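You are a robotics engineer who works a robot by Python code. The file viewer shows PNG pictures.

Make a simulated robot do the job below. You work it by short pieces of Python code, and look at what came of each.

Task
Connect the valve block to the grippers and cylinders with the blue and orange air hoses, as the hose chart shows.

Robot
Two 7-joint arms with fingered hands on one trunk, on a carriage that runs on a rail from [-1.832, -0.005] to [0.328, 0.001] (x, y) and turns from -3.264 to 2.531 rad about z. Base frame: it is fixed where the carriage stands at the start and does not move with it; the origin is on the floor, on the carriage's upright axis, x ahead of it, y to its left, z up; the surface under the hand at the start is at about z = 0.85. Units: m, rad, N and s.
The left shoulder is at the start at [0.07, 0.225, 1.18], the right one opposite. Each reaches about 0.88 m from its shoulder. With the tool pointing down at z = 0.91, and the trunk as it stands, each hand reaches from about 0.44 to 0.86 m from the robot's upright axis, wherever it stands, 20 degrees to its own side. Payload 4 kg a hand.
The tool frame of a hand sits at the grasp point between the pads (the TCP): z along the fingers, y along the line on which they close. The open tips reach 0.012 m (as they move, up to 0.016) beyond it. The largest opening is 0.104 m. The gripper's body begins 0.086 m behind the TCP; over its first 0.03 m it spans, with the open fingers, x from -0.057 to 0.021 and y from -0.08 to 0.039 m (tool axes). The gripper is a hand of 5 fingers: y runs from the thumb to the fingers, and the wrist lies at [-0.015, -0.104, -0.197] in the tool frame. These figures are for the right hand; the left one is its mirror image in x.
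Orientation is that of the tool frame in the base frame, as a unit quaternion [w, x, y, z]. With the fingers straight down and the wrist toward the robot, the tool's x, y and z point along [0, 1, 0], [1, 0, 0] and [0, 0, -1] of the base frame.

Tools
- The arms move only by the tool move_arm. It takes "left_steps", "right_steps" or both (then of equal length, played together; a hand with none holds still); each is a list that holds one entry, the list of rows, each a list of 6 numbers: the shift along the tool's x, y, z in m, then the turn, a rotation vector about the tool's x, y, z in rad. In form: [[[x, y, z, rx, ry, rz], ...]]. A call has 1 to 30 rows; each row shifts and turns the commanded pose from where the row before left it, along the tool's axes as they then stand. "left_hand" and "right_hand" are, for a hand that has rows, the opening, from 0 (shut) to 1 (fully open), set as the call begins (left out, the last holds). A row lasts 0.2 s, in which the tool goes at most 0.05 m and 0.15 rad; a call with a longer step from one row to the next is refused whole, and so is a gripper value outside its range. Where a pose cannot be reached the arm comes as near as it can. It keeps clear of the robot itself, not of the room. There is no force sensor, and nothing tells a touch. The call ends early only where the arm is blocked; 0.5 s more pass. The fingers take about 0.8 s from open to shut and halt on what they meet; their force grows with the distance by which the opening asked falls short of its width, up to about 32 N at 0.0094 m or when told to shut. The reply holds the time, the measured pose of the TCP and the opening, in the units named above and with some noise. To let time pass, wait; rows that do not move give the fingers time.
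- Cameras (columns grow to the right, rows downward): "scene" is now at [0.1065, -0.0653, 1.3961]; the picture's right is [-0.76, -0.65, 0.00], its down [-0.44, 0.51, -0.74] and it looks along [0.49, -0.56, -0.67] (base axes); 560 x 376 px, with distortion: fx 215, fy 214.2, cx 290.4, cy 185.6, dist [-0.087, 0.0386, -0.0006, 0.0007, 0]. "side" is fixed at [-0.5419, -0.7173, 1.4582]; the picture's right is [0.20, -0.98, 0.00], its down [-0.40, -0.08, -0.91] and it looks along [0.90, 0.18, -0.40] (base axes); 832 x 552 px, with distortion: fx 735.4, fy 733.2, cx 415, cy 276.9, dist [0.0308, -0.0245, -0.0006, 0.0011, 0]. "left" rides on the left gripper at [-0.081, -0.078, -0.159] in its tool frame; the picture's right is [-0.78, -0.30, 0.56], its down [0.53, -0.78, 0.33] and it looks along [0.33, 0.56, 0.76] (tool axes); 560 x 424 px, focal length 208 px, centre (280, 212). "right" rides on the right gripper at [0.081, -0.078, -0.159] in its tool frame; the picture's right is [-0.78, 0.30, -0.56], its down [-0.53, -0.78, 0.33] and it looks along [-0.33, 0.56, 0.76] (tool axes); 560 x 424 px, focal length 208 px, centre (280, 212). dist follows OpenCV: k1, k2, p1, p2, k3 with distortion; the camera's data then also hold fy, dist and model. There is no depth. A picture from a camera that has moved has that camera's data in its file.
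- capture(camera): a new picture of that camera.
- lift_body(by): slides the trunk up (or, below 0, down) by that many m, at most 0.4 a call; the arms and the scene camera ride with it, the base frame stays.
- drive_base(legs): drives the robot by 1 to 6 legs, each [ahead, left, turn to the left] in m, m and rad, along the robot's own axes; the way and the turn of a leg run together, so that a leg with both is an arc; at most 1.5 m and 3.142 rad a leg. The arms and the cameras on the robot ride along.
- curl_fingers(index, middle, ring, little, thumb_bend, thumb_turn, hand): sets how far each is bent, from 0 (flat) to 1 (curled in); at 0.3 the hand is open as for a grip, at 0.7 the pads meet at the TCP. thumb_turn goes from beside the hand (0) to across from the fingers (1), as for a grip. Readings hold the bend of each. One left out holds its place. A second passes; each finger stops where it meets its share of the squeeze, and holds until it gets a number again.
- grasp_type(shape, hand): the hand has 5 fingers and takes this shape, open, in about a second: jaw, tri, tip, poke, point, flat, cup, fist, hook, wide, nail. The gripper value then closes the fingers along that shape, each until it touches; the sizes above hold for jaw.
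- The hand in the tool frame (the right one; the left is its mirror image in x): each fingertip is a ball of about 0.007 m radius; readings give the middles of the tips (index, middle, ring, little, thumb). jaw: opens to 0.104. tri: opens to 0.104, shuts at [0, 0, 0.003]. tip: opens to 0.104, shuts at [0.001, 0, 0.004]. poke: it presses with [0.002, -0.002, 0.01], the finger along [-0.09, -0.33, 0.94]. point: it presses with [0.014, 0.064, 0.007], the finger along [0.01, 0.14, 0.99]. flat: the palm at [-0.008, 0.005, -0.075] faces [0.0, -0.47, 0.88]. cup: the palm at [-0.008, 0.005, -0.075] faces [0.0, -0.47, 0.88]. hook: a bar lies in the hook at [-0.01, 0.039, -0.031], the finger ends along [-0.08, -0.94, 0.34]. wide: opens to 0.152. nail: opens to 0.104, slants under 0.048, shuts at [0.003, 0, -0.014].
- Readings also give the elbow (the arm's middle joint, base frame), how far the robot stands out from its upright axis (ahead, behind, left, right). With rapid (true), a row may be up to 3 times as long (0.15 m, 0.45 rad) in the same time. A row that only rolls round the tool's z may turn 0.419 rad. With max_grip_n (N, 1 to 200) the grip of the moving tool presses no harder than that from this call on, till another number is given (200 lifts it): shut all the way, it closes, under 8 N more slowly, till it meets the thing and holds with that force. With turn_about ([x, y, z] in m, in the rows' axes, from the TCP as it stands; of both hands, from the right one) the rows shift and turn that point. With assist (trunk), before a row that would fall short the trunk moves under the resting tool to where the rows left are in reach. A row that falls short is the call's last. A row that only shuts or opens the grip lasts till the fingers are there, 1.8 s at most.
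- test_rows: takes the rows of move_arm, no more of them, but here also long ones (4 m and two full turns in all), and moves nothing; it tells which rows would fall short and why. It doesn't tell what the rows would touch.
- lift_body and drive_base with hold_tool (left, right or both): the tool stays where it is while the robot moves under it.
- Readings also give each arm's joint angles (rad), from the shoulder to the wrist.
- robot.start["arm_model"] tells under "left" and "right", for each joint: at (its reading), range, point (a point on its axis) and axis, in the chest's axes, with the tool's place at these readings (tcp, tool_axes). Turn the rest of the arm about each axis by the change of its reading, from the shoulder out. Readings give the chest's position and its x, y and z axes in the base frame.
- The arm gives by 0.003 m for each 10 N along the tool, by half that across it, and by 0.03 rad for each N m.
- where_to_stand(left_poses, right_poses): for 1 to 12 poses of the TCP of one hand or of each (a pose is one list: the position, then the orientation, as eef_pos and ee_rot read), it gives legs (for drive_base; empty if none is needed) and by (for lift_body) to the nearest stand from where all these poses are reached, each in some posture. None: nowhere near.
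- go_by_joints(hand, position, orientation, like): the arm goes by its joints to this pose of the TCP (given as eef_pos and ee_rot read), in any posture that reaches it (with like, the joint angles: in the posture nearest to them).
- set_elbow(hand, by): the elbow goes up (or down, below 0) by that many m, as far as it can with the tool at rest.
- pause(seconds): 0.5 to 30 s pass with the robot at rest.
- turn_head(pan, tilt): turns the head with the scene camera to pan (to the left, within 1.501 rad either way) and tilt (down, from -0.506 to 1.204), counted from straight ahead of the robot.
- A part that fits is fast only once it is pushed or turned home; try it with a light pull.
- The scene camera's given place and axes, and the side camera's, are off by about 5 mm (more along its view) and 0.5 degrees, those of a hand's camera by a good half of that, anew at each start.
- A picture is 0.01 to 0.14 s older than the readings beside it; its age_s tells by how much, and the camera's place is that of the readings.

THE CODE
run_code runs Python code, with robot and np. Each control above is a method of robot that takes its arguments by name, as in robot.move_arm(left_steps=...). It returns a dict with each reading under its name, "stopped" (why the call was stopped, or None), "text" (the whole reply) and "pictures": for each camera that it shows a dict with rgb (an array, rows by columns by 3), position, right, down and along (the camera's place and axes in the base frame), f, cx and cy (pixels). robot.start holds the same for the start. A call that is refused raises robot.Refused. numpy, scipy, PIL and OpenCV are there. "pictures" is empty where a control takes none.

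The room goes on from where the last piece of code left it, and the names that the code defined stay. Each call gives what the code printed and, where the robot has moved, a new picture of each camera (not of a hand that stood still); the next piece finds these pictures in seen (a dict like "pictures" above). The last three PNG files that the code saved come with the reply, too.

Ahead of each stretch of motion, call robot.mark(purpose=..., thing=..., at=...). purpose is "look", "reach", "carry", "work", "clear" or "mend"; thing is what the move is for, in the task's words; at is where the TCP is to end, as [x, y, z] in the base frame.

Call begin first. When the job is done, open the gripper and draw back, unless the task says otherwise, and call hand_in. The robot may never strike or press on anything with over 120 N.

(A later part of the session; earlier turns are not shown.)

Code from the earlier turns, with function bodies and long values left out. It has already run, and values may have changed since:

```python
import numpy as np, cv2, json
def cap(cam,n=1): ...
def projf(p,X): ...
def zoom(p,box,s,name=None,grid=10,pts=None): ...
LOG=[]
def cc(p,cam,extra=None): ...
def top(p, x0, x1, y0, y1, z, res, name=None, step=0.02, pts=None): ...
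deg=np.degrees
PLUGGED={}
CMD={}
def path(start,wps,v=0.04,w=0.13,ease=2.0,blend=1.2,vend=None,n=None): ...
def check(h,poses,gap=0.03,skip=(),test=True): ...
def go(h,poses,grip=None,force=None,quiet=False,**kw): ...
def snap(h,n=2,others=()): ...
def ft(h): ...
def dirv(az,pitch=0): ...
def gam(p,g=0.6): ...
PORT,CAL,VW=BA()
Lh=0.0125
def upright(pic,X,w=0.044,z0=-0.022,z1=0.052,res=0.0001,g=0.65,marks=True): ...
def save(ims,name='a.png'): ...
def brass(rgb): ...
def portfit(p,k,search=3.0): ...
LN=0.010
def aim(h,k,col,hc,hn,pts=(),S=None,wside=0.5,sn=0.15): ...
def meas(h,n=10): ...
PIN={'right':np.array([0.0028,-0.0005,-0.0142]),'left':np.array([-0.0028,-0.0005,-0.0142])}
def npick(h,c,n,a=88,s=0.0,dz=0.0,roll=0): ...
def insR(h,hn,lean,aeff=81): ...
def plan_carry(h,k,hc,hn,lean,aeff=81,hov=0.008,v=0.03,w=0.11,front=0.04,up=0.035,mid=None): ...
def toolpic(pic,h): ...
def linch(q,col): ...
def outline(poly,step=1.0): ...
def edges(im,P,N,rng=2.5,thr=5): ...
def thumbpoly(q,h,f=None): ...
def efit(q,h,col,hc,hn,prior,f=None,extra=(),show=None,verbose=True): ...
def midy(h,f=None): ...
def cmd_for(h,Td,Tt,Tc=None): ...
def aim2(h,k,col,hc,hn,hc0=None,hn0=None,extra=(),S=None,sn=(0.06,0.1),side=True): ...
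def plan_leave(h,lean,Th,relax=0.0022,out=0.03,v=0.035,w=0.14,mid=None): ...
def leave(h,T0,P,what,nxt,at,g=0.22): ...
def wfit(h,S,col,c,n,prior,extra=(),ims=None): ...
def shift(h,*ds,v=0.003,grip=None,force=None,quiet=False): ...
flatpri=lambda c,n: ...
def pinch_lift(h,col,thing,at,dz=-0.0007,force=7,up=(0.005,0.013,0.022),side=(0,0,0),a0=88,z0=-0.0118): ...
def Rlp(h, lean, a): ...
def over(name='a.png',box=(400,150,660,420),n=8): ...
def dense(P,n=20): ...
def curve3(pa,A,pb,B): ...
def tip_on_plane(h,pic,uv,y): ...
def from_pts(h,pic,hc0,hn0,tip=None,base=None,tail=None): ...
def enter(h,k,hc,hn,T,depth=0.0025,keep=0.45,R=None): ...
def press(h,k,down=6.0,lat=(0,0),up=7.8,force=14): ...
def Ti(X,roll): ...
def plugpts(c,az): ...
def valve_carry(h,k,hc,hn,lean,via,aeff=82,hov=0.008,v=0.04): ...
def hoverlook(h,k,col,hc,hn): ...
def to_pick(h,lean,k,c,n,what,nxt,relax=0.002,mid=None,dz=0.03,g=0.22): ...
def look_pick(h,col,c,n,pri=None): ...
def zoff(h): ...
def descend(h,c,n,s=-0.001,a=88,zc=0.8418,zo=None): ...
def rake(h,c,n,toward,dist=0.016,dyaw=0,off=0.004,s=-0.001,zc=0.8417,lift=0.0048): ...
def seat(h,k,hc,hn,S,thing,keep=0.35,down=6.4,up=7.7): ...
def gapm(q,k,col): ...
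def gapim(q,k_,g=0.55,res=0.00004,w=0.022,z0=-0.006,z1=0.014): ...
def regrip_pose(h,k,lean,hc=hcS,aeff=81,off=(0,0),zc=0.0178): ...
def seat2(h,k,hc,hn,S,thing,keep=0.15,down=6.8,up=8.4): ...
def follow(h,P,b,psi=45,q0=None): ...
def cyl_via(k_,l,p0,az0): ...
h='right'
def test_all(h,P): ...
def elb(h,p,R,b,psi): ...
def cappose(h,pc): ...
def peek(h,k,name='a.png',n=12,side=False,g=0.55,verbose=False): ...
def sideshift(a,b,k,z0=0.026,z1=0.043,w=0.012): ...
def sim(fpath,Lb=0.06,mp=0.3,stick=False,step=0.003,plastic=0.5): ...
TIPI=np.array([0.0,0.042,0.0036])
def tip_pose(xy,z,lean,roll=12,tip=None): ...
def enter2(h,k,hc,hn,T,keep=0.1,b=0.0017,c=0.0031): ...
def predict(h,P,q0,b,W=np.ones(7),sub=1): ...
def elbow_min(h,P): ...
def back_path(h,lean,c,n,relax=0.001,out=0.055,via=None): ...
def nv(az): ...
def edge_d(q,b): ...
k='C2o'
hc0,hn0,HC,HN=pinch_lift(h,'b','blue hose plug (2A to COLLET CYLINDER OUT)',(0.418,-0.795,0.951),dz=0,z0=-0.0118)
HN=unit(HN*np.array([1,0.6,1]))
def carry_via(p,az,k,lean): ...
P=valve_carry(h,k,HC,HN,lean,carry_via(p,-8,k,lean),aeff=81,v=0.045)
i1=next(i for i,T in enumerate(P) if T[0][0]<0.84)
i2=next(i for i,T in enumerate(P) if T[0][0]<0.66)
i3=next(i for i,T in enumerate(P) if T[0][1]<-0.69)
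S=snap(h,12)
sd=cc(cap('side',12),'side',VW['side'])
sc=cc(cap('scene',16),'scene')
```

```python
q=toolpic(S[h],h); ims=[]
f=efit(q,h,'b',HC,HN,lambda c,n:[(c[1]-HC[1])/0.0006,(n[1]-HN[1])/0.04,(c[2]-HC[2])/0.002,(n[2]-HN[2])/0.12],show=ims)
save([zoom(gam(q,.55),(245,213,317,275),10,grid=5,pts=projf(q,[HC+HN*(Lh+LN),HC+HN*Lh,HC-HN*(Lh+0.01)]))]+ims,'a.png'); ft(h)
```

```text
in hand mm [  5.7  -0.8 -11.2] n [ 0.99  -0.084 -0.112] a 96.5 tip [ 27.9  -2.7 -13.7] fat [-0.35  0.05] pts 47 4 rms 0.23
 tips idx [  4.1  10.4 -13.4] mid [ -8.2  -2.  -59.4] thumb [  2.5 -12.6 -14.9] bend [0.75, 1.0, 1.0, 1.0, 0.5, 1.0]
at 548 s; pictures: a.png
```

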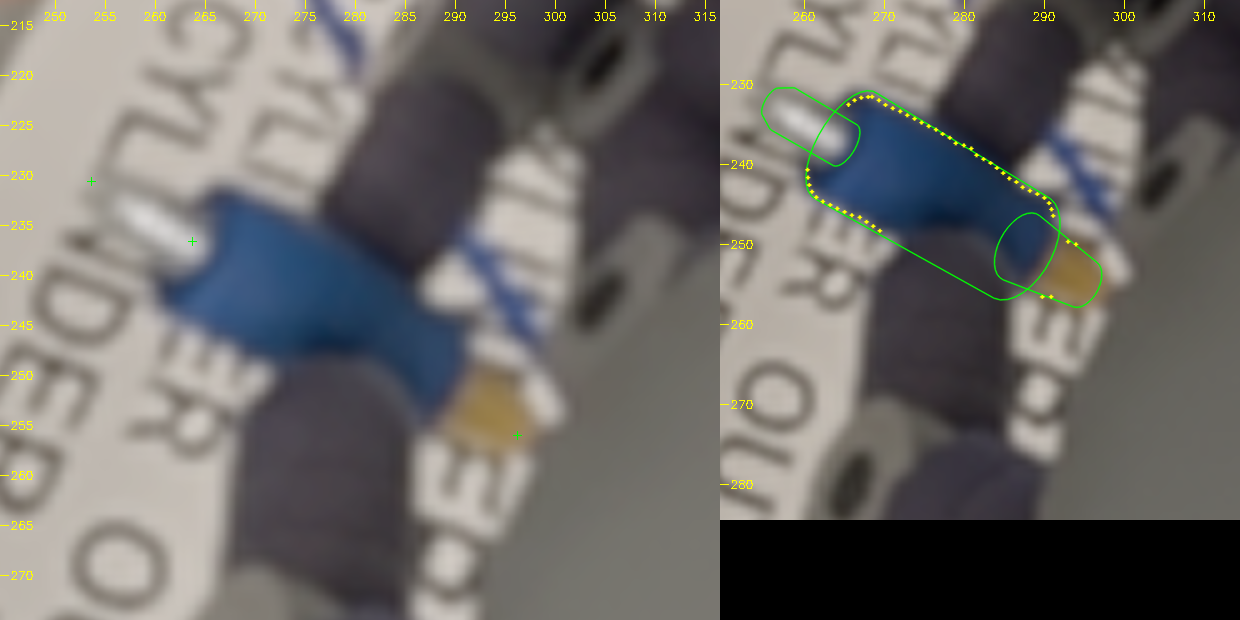

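```python
go(h,P[i3+1:],grip=0,force=9)
S=hoverlook(h,k,'b',HC,HN); print(zoff(h)); sd,sc=over('b.png',box=(420,150,700,420))
```

```text
t=550.0 right at [ 0.4205 -0.7933  0.951 ] meas-cmd [ 1.5381  1.8317 -1.3858] [ 0.23  0.15 -0.23] fk-cmd [-0.3  1.8 -0.3] gap 0.0067 q [-0.436, 0.187, 1.99, 1.408, 1.648, -1.051, -2.761] elbow [0.3242, -0.3146, 0.9584] chest z 1.2559
handfix [ 0.4  1.9 -1.2] [-0.03  0.06 -0.02] [('C2i', [0.0, -0.1]), ('C2o', [-0.4, -0.3]), ('C3i', [-0.3, -0.1]), ('C3o', [0.5, 0.3])]
 in hand mm [  4.6  -1.  -10.1] n [ 1.    -0.016  0.003] a 89.8 tip [ 27.1  -1.3 -10.1] fat [-0.2  -0.23] pts 45 4 rms 0.41
 fit tip px [254.9 232.4]
-0.0008382919784349907
at 550 s; pictures: scene, right, side, a.png, b.png
```

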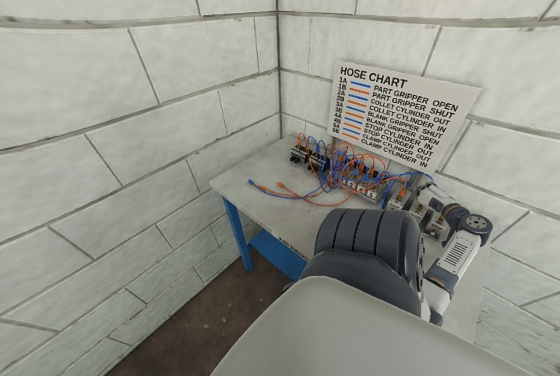

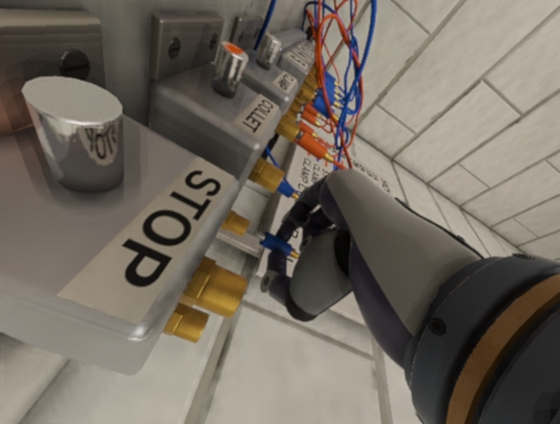

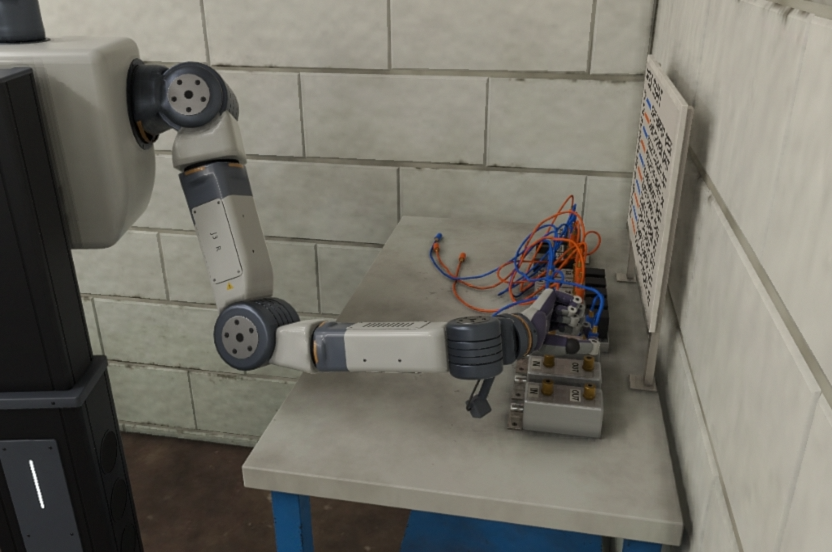

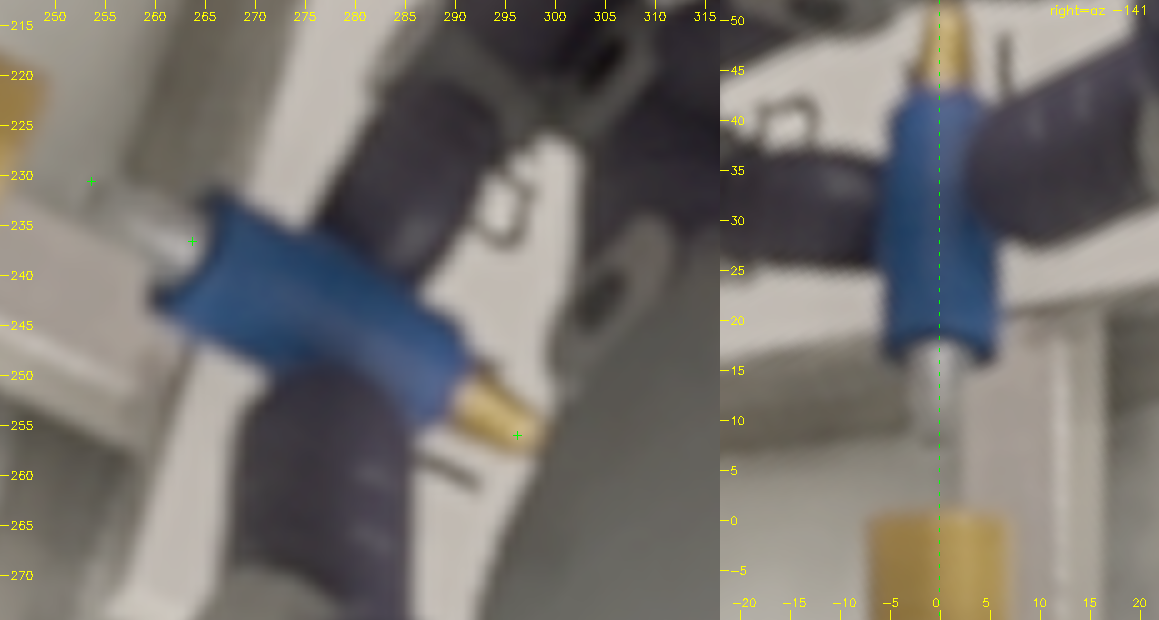

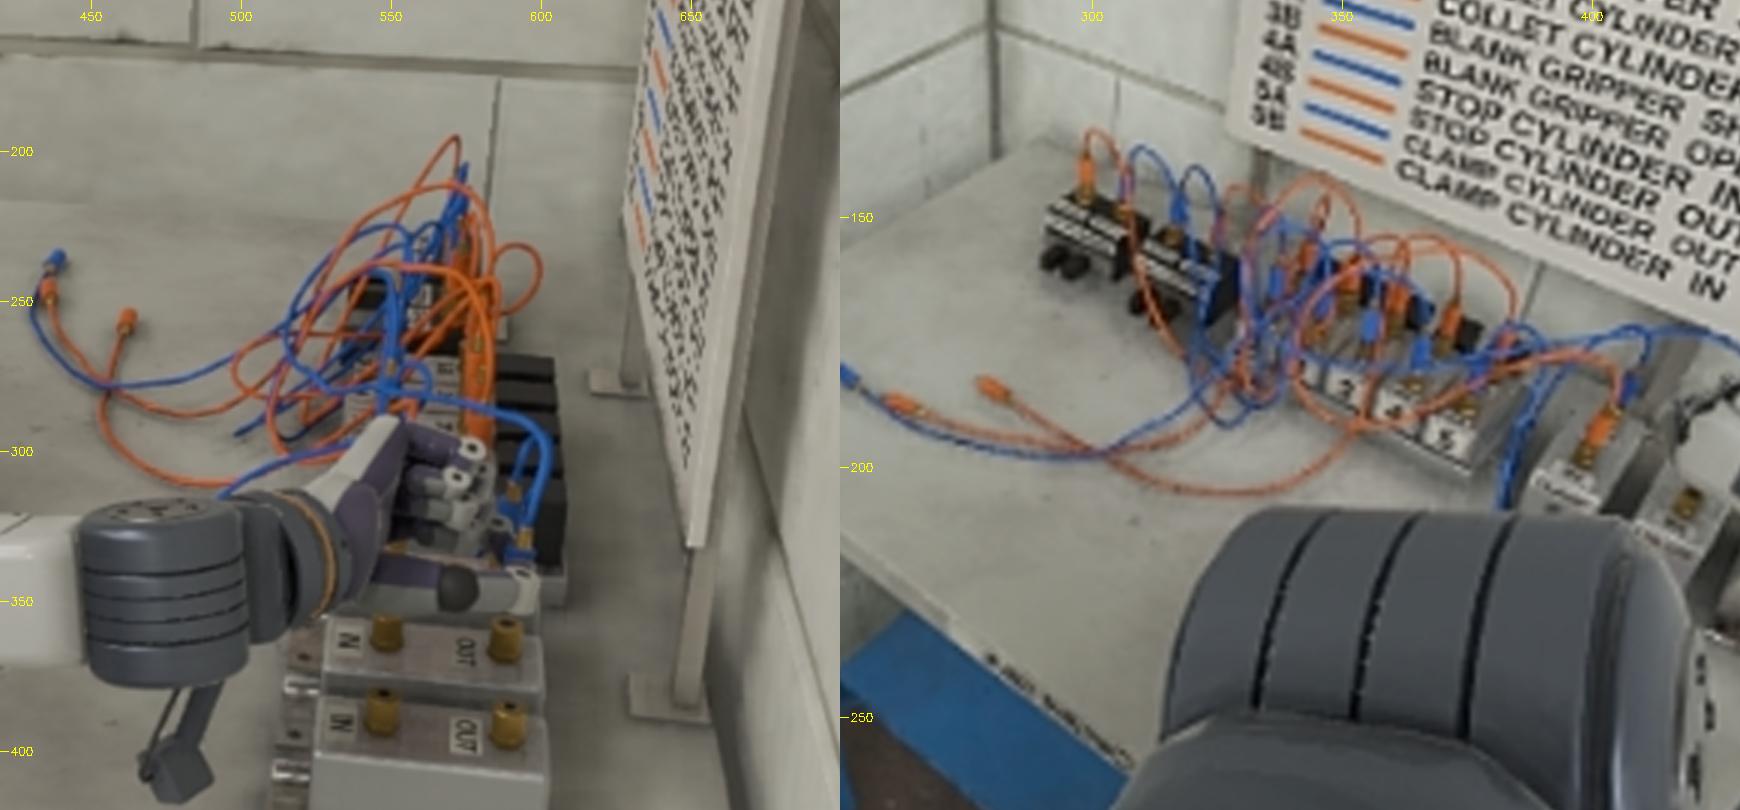

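```python
def offs(tip,base,tail):
    hc2,hn2=from_pts(h,S[h],HC,HN,tip,base,tail)
    T=S['T']; n=T[1]@hn2; t_=T[0]+T[1]@(hc2+hn2*(Lh+LN)); print('tip-port',((t_-PORT[k])*1e3).round(1),'n',n.round(3))
    if 'fit' in S:
        a,b=S['fit']; print(' by fit',((T[0]+T[1]@(a+b*(Lh+LN))-PORT[k])*1e3).round(1),(T[1]@b).round(3))
    sd=cc(cap('side',16),'side',VW['side'])
    save([upright(sd,PORT[k],w=0.044,z0=-0.010,z1=0.062),upright(S['q'],PORT[k],w=0.044,z0=-0.010,z1=0.062,g=0.55)],'c.png'); return hc2,hn2
hc2,hn2=offs((254.4,232.3),(263.8,237.6),(297.3,256))
```

```text
in hand [  5.1  -1.  -11.3] [ 0.996 -0.007  0.086] a 85.1 len err mm -0.9
tip-port [ 0.9 -0.1  8. ] n [-0.017  0.069 -0.997]
 by fit [0.5 0.5 8.5] [-0.045  0.147 -0.988]
at 550 s; pictures: c.png
```

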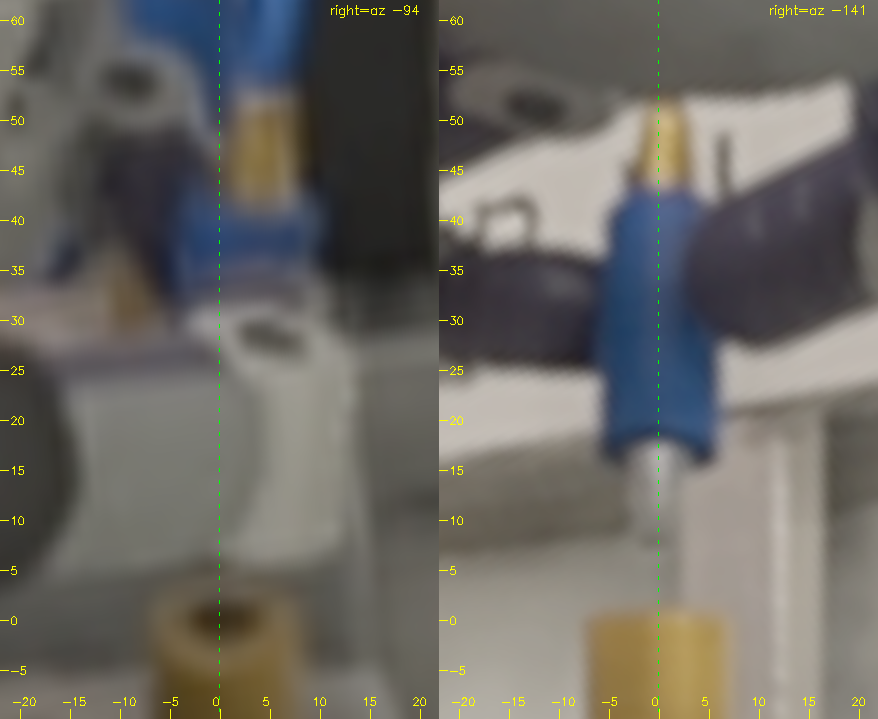

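```python
robot.mark(purpose='work',thing='blue hose plug into COLLET CYLINDER OUT',at=[0.419,-0.793,0.934])
d0=(S['T'][0][2]-CMD[h][0][2])*1e3
shift(h,(-0.3,0,-5.5),(-0.3,0,-11.7),v=0.0035)
def rep(X,hc): print('give',round(X['d'][2]-d0,1),'centre-port',((X['T'][0]+X['T'][1]@hc-PORT[k])*1e3).round(1)); save(X['ims']+[gapim(X['q'],k)],'a.png')
E=peek(h,k,side=True,name=None); rep(E,hc2)
```

```text
t=551.5 right at [ 0.4207 -0.7932  0.9413] meas-cmd [2.0381 1.9317 0.6142] [ 0.01  0.11 -0.  ] fk-cmd [0.7 1.9 1.1] gap 0.0066 q [-0.426, 0.188, 1.988, 1.381, 1.656, -1.052, -2.798] elbow [0.3289, -0.3139, 0.9594] chest z 1.2559
 handfix [ 1.2  2.6 -0.1]
give 1.0 centre-port [ 1.7 -0.9 19.8]
at 552 s; pictures: scene, right, side, a.png
```

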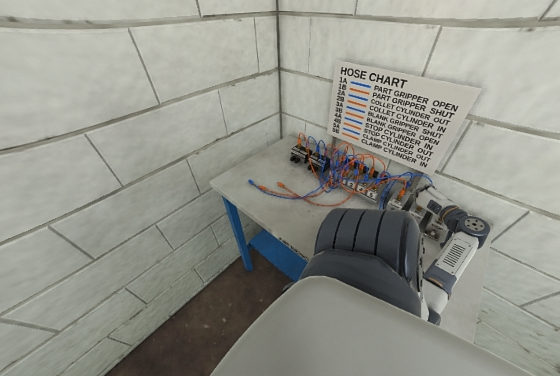

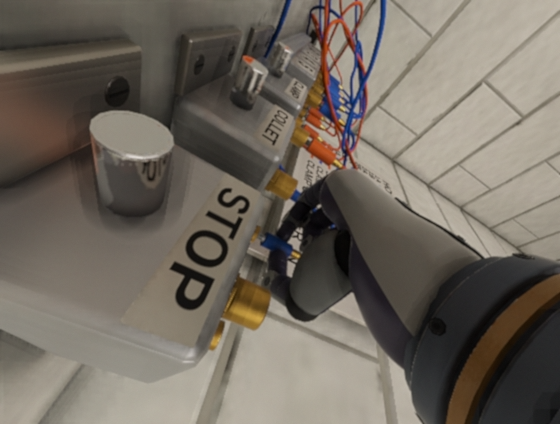

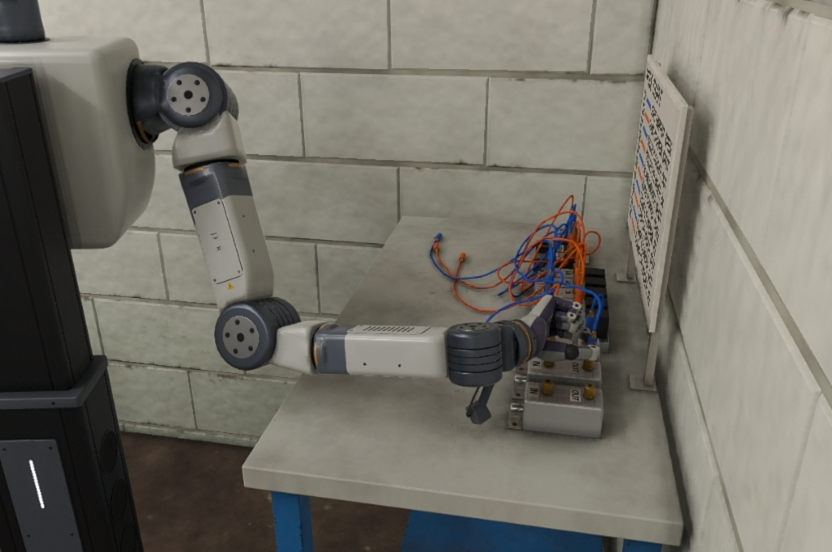

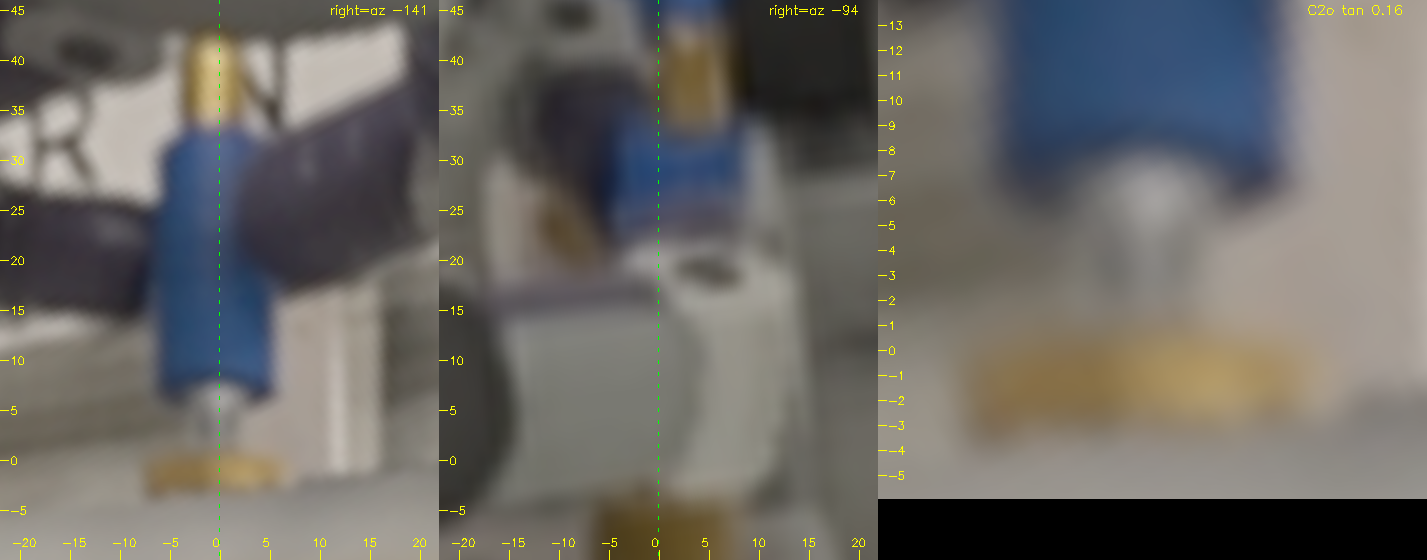

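```python
shift(h,(-1.4,1.4,-0.8),(-2.3,1.2,-8.2),v=0.0025,grip=0,force=14)
A=peek(h,k,side=True,name=None); rep(A,hc2); print(sideshift(E['side'],A['side'],k))
```

```text
t=552.8 right at [ 0.4176 -0.7916  0.9379] meas-cmd [1.2381 2.3317 5.4142] [-0.17  0.16 -0.17] fk-cmd [1.8 1.7 5. ] gap 0.0063 q [-0.422, 0.187, 1.993, 1.365, 1.667, -1.059, -2.819] elbow [0.3295, -0.3115, 0.9571] chest z 1.2557
 handfix [1.5 2.3 4.7]
give 5.8 centre-port [-0.3 -0.1 16.3]
(np.float64(-2.0), np.float64(-4.0), np.float64(5.8))
at 553 s; pictures: scene, right, side, a.png
```

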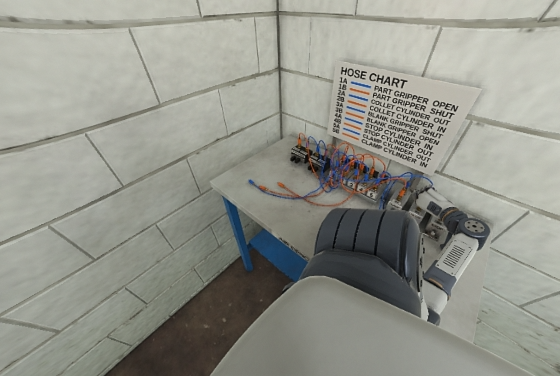

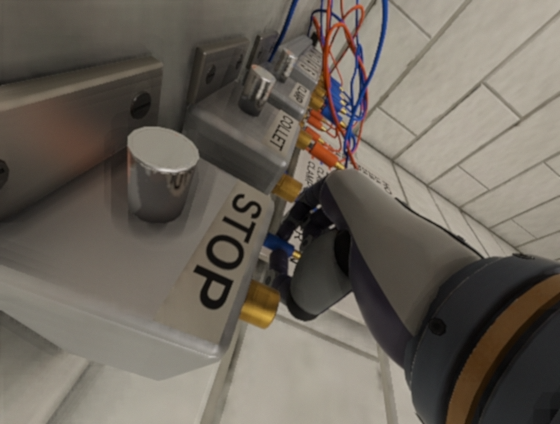

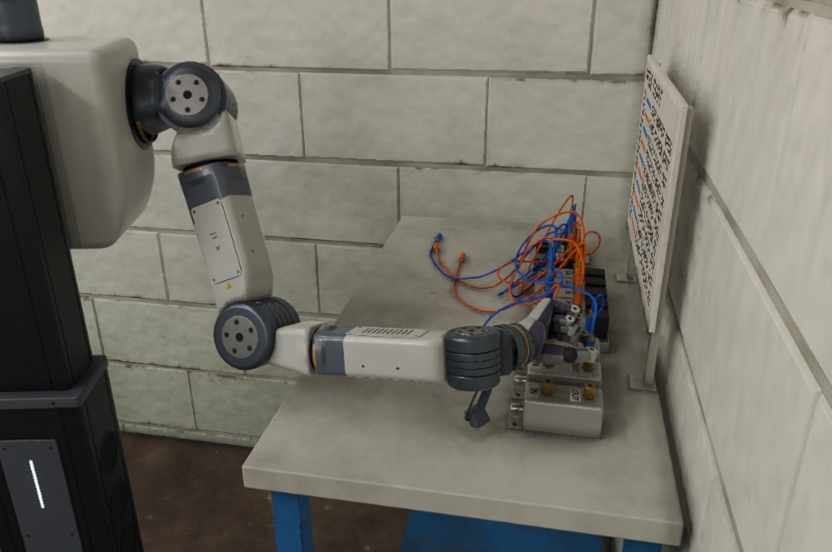

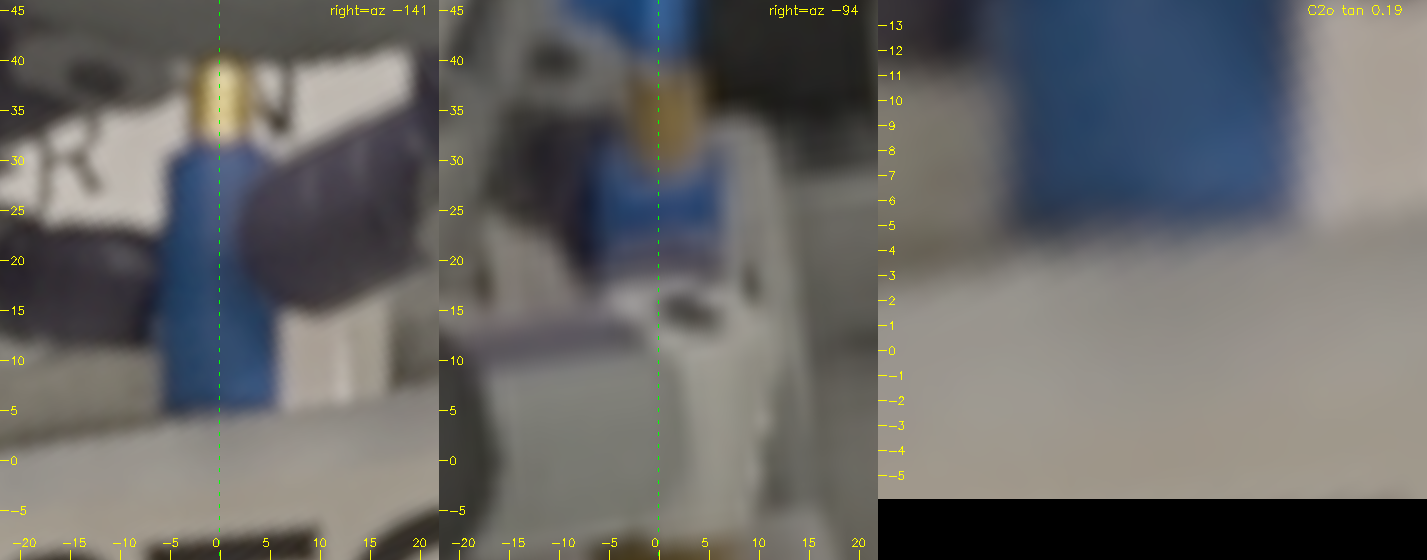

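```python
shift(h,(0.7,0.2,7.8),v=0.004)
B=peek(h,k,side=True,name=None); rep(B,hc2); print(sideshift(A['side'],B['side'],k))
```

```text
t=553.8 right at [ 0.4181 -0.7921  0.9384] meas-cmd [ 1.0381  1.6317 -1.8858] [ 0.23  0.15 -0.23] fk-cmd [ 1.1  0.8 -1. ] gap 0.0062 q [-0.426, 0.183, 1.991, 1.379, 1.66, -1.056, -2.801] elbow [0.3259, -0.3117, 0.9584] chest z 1.256
 handfix [ 0.5  2.6 -1.9]
give -0.7 centre-port [-0.7  0.5 17.6]
(np.float64(0.5), np.float64(0.0), np.float64(5.4))
at 554 s; pictures: scene, side, a.png
```

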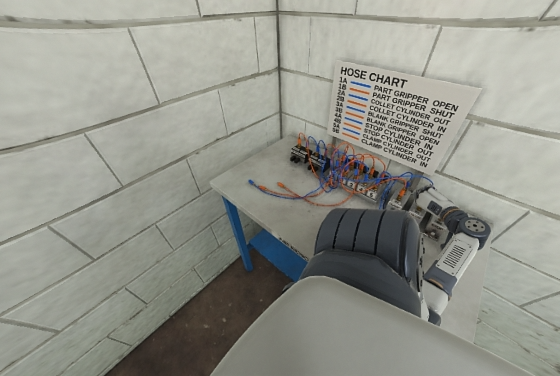

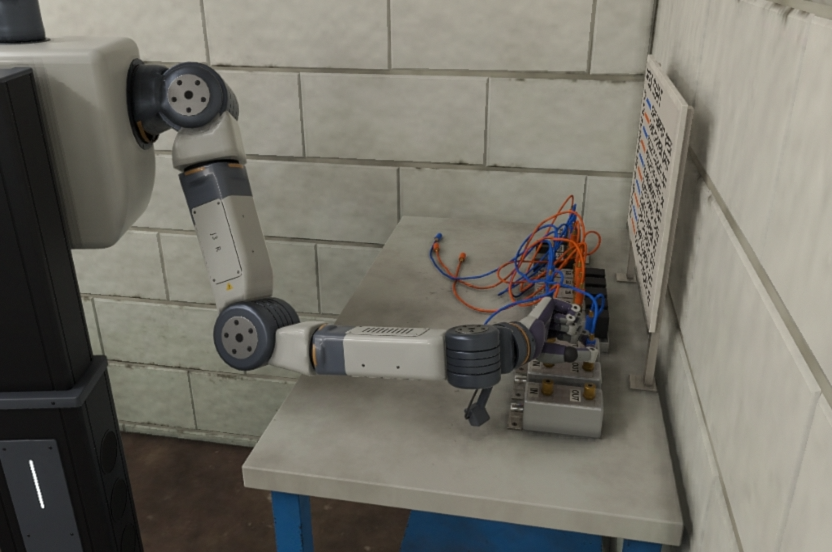

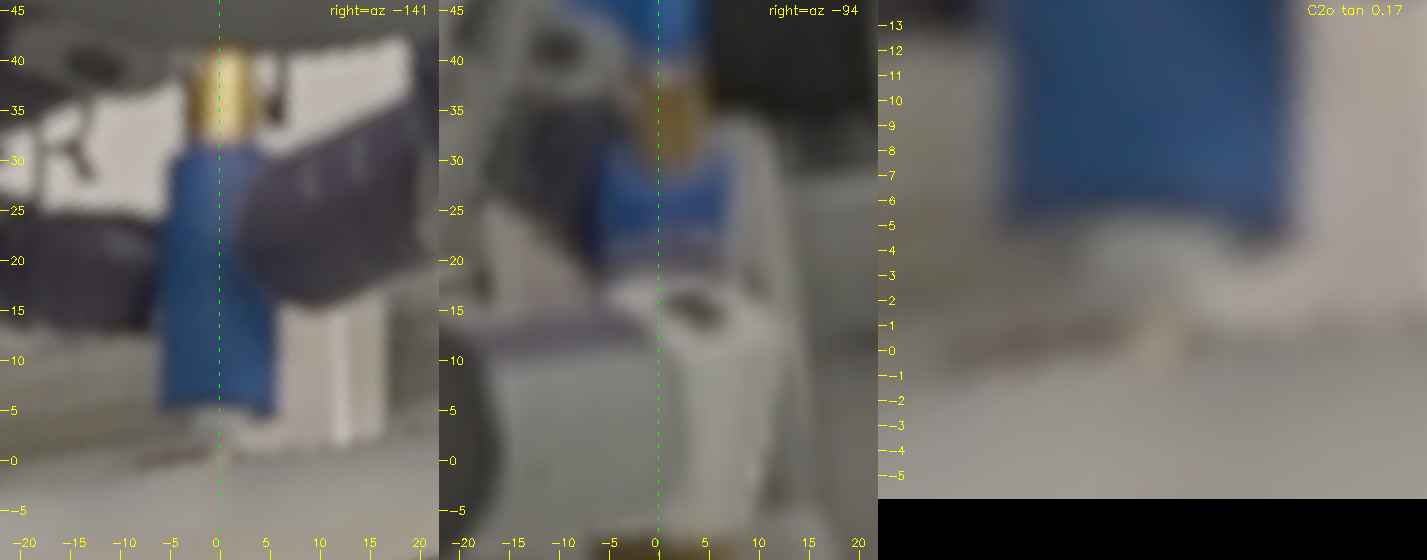

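```python
PLUGGED[k]='b'
p,R=CMD[h]; T0=(p-[0,0,0.0007],R)
robot.mark(purpose='clear',thing='blue hose plug at COLLET CYLINDER OUT',at=[0.405,-0.72,0.975])
go(h,[T0]*2,grip=0.22)
F=peek(h,k,side=True,name=None); rep(F,hc2)
sd=cc(cap('side',24),'side',VW['side']); sc=cc(cap('scene',24),'scene')
save([top(gam(sd,.8),0.78,1.06,-0.60,-0.42,0.853,0.0003),top(gam(sc,.8),0.78,1.06,-0.60,-0.42,0.853,0.0003)],'b.png')
print(TIPI, PIN)
```

```text
t=555.4 right at [ 0.4186 -0.7923  0.939 ] meas-cmd [ 1.5381  1.4317 -0.5858] [ 0.23  0.15 -0.23] fk-cmd [ 0.6  0.6 -0.7] gap 0.0233 q [-0.426, 0.183, 1.991, 1.377, 1.662, -1.056, -2.805] elbow [0.328, -0.3146, 0.9579] chest z 1.2561
 handfix [ 0.4  1.8 -1.4]
give -0.2 centre-port [-0.7 -0.3 17.4]
[0.     0.042  0.0036] {'right': array([ 0.0028, -0.0005, -0.0142]), 'left': array([-0.0028, -0.0005, -0.0142])}
at 555 s; pictures: scene, right, side, a.png, b.png
```

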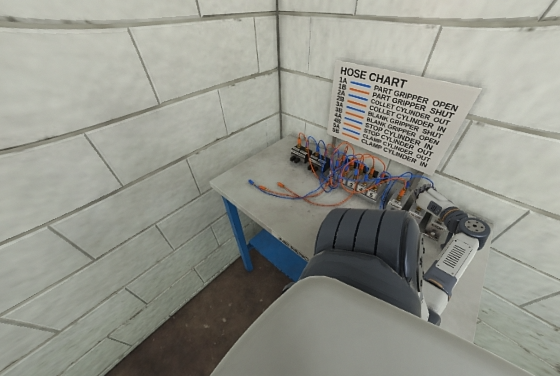

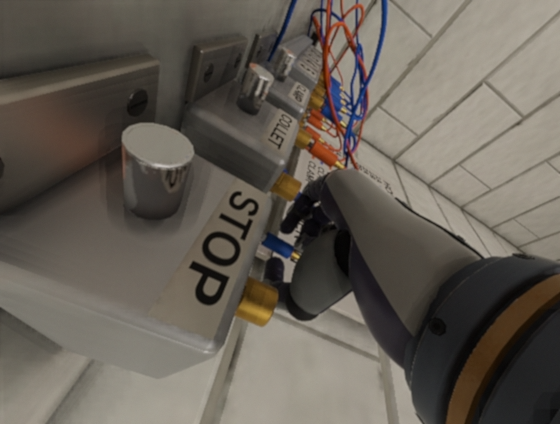

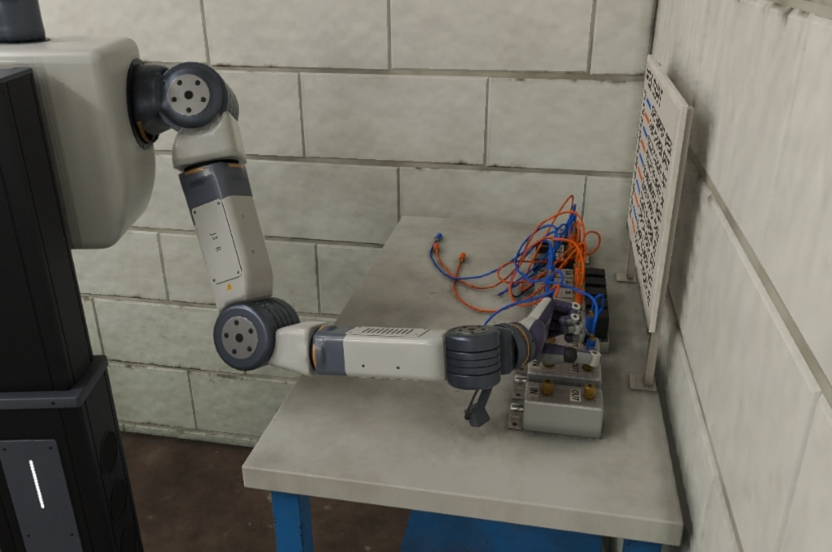

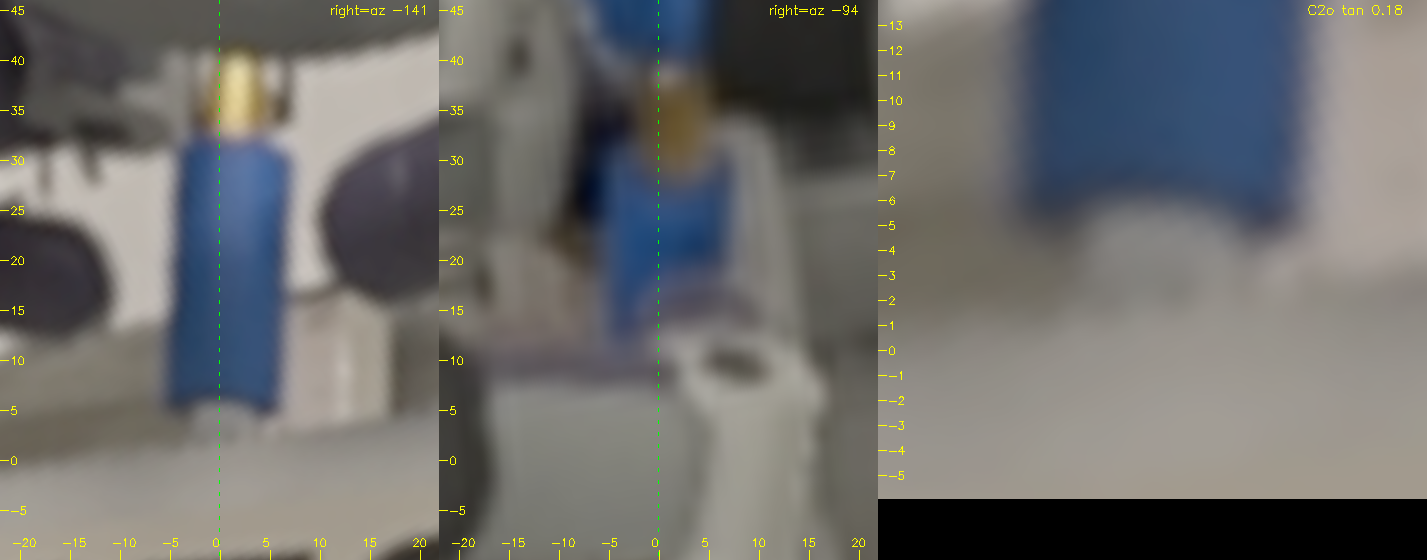

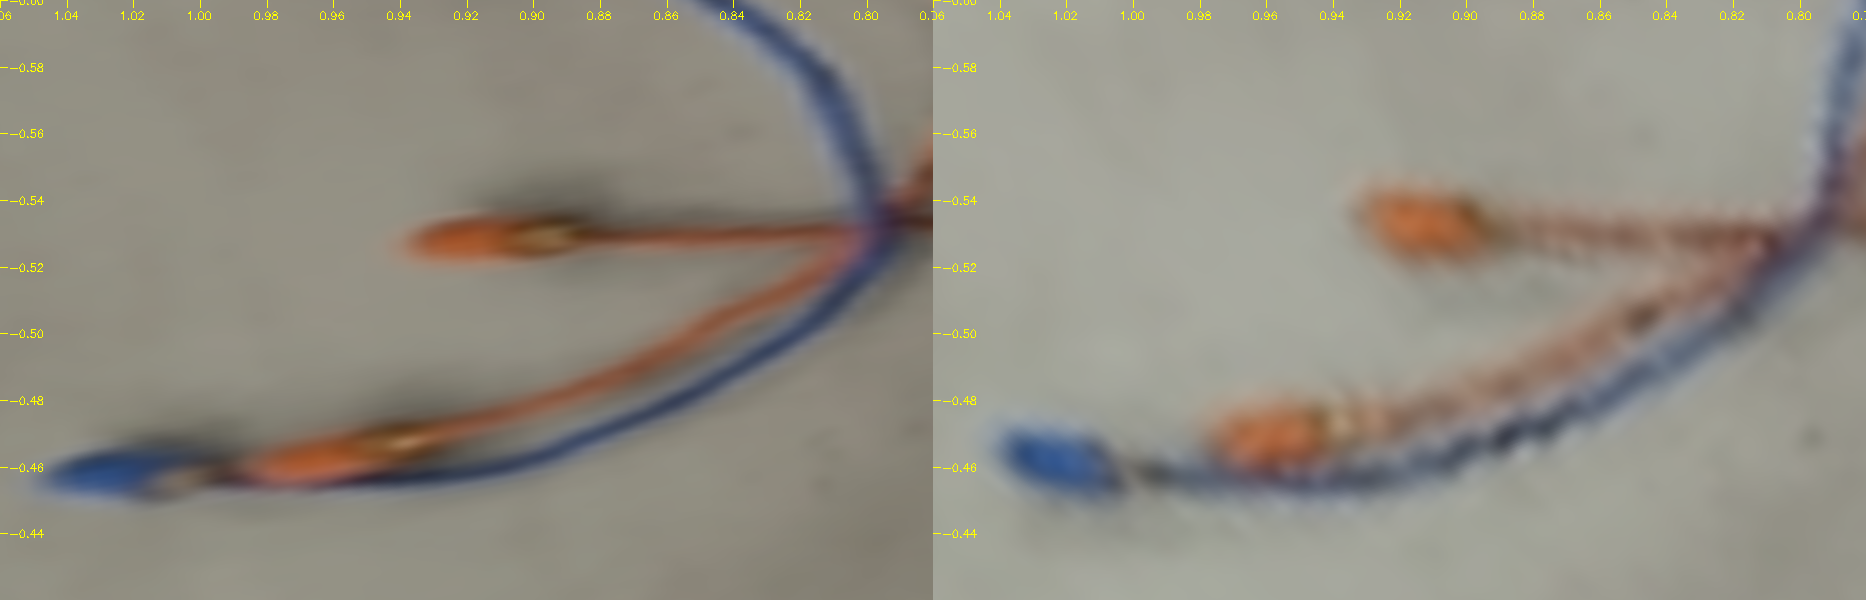

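```python
def back2(lean,c,n,dz=0.03,off=(0,0,0)):
    Th=npick(h,np.array(c)+off,n,88,dz=dz); p0,R=CMD[h]; u=dirv(lean); az=deg(np.arctan2(n[1],n[0]))
    W=[(p0+0.026*u+[0,0,0.004],R,0.02),(p0+0.07*u+[0,0,0.03],R,0.03),(np.array([p0[0]+0.03,-0.625,1.035]),Rlp(h,100,58)),(np.array([0.60,-0.57,1.04]),Rlp(h,98,30)),(np.array([0.77,-0.515,1.0]),Rlp(h,0.5*(90+az)+10,8)),(Th[0]+[-0.012,0,0.035],Th[1]),(Th[0],Th[1],0.02)]
    return path(CMD[h],W,v=0.048,w=0.14)
c,n=np.array([0.953,-0.4645,0.8545]),nv(10)
P=back2(103,c,n,off=(0,-0.004,0)); check(h,P,0.022,skip=(k,),test=False); elbow_min(h,P); print(test_all(h,P))
go(h,P[:5],quiet=True)
robot.mark(purpose='reach',thing='far plug of the orange 2B hose',at=[0.953,-0.48,0.842])
go(h,P[5:]); print('zoff',zoff(h))
c1,n1,S=look_pick(h,'o',c,n)
```

```text
26 rows; clearance [((0.0143, 'table', 'cam'), 0), ((0.0175, 'table', 'cam'), 1), ((0.027, 'table', 'cam'), 2)]
elbow [(np.float64(0.948), 3, [0.31, -0.26], 'none', 0, 'end psi', 5, 'q7', np.float64(-2.8)), (np.float64(0.946), 4, [0.31, -0.24], 'none', 0, 'end psi', 13, 'q7', np.float64(-2.8))]
every row is in reach
right fingertips at the last pose, as now bent (base frame): [[0.957, -0.487, 0.882], [0.942, -0.466, 0.917], [0.924, -0.466, 0.925], [0.913, -0.467, 0.931], [0.95, -0.448, 0.884]]
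t=561.5 right at [ 0.9511 -0.4669  0.8694] meas-cmd [ 0.2809  2.4923 -0.8109] [0.26 0.3  0.22] fk-cmd [0.6 0.3 0. ] gap 0.0232 q [0.463, 0.257, 0.552, 1.412, -0.564, -1.541, 0.937] elbow [0.6263, -0.2555, 0.9691] chest z 1.256
zoff -0.000401678688658369
plug [ 0.9492 -0.4675  0.8543] az 13.1 pitch -0.0
plug [ 0.9488 -0.4677  0.8543] az 13.9 pitch 0.1
at 561 s; pictures: scene, right, side, a.png
```

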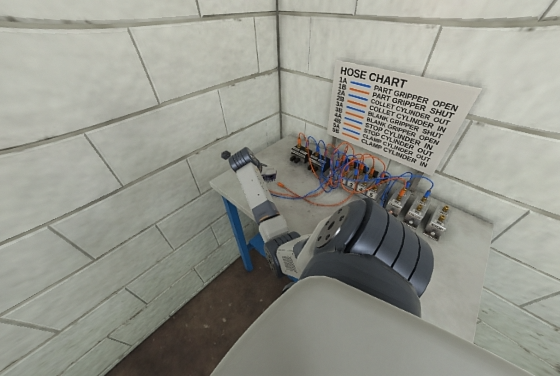

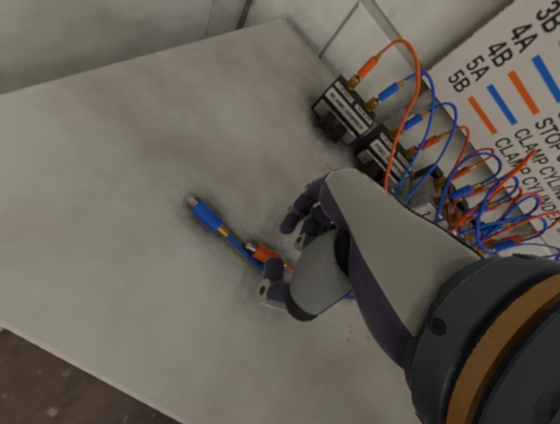

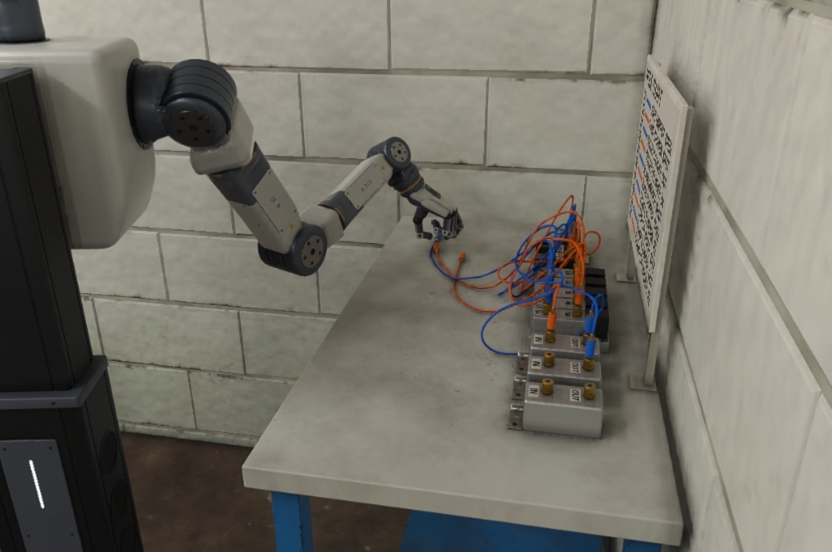

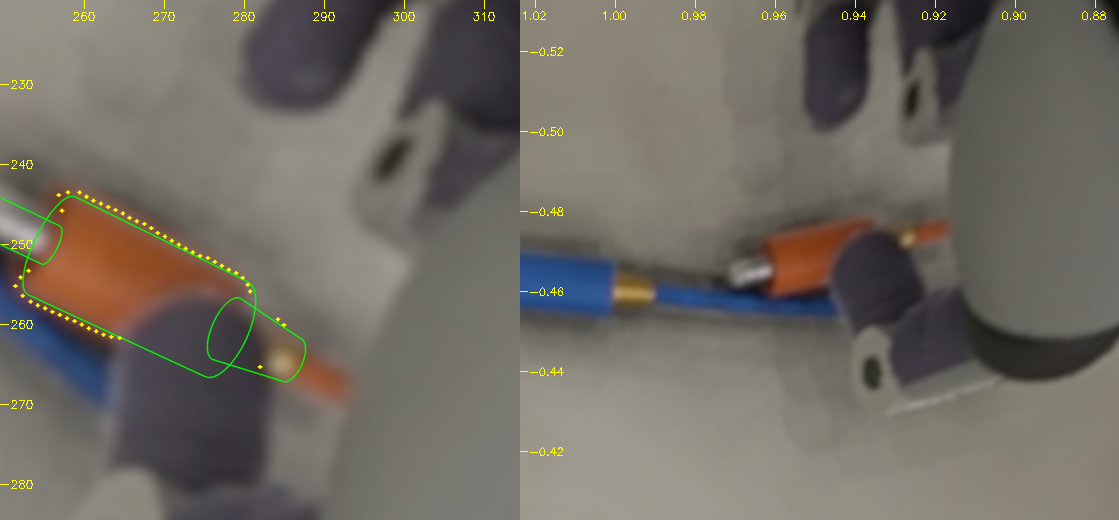

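```python
k='C2i'
S=rake(h,c1,n1,(0,-1,0),dist=0.019,dyaw=-5,zc=0.8416)
lat=np.cross(n1,[0,0,1.]); c2,n2,S=look_pick(h,'o',c1+lat*0.013,nv(8)); ft(h); print(zoff(h))
```

```text
t=563.2 right at [ 0.9511 -0.4865  0.8439] meas-cmd [0.9038 0.6039 1.7188] [ 0.09 -0.29  0.32] fk-cmd [1.6 2.8 3.2] gap 0.0235 q [0.454, 0.274, 0.579, 1.326, -0.553, -1.459, 0.974] elbow [0.6234, -0.2638, 0.9699] chest z 1.2567
plug [ 0.9571 -0.4792  0.8542] az 14.8 pitch 0.1
plug [ 0.9572 -0.4792  0.8542] az 15.1 pitch 0.1
 tips idx [  1.8  19.6 -12.6] mid [ -7.9  -3.8 -47.3] thumb [  2.1 -19.2 -15.9] bend [0.71, 0.93, 0.95, 0.96, 0.5, 1.0]
0.0024367354441930944
at 563 s; pictures: scene, right, side, a.png
```

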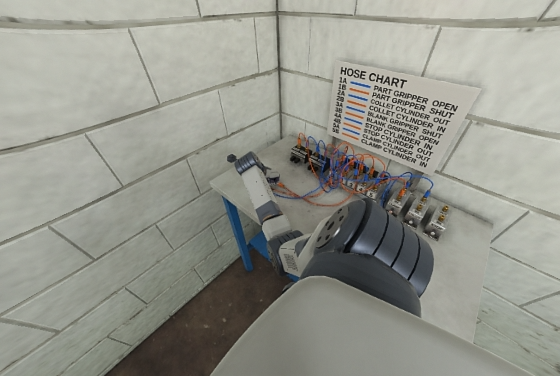

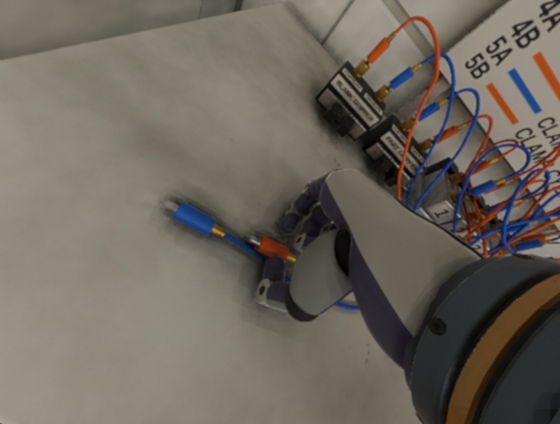

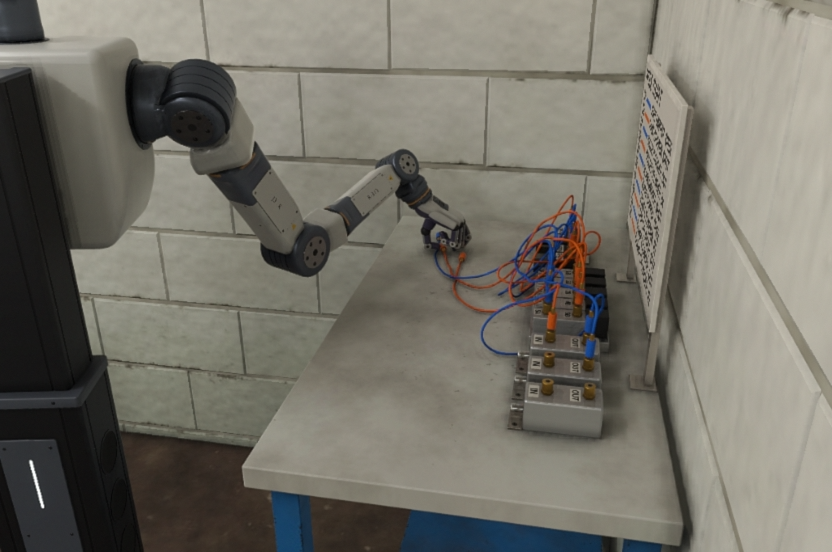

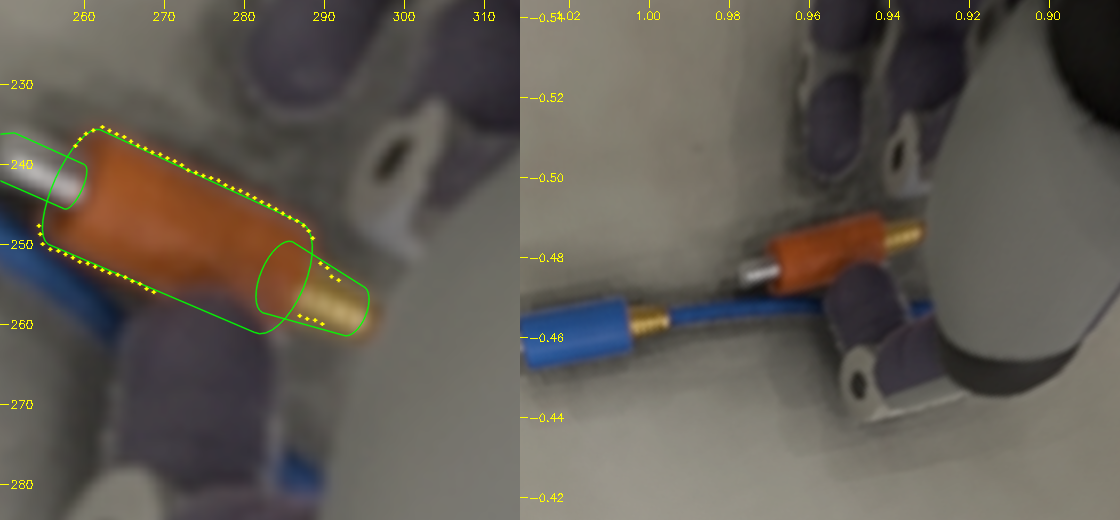

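```python
rows=set()
for l in LOG:
    for hh in('left','right'):
        if l.get(hh+'_shape')=='nail' and l[hh+'_finger_gap']>0.015:
            f=np.array(l[hh+'_fingertips'])*1e3; rows.add((round(l[hh+'_finger_gap']*1e3/2)*2,hh,round(f[0,1]),round(f[0,2]),round(f[4,1]),round(f[4,2])))
seen_=set()
for r_ in sorted(rows):
    if (r_[0],r_[1]) not in seen_: print(r_); seen_.add((r_[0],r_[1]))
print(CMD[h][0])
```

```text
(22, 'left', 18, -14, -20, -15)
(22, 'right', 18, -14, -19, -15)
(24, 'left', 18, -15, -19, -15)
(24, 'right', 18, -14, -19, -15)
(26, 'left', 18, -14, -22, -15)
(28, 'right', 20, -14, -21, -15)
(70, 'left', 42, 4, -43, 3)
(70, 'right', 42, 3, -43, 3)
(72, 'left', 42, 3, -43, 3)
(72, 'right', 41, 3, -43, 3)
(98, 'right', 57, 3, -58, 2)
(104, 'left', 58, 3, -59, 3)
[ 0.9502 -0.4871  0.8422]
at 563 s; pictures: none, as the robot has not moved
```

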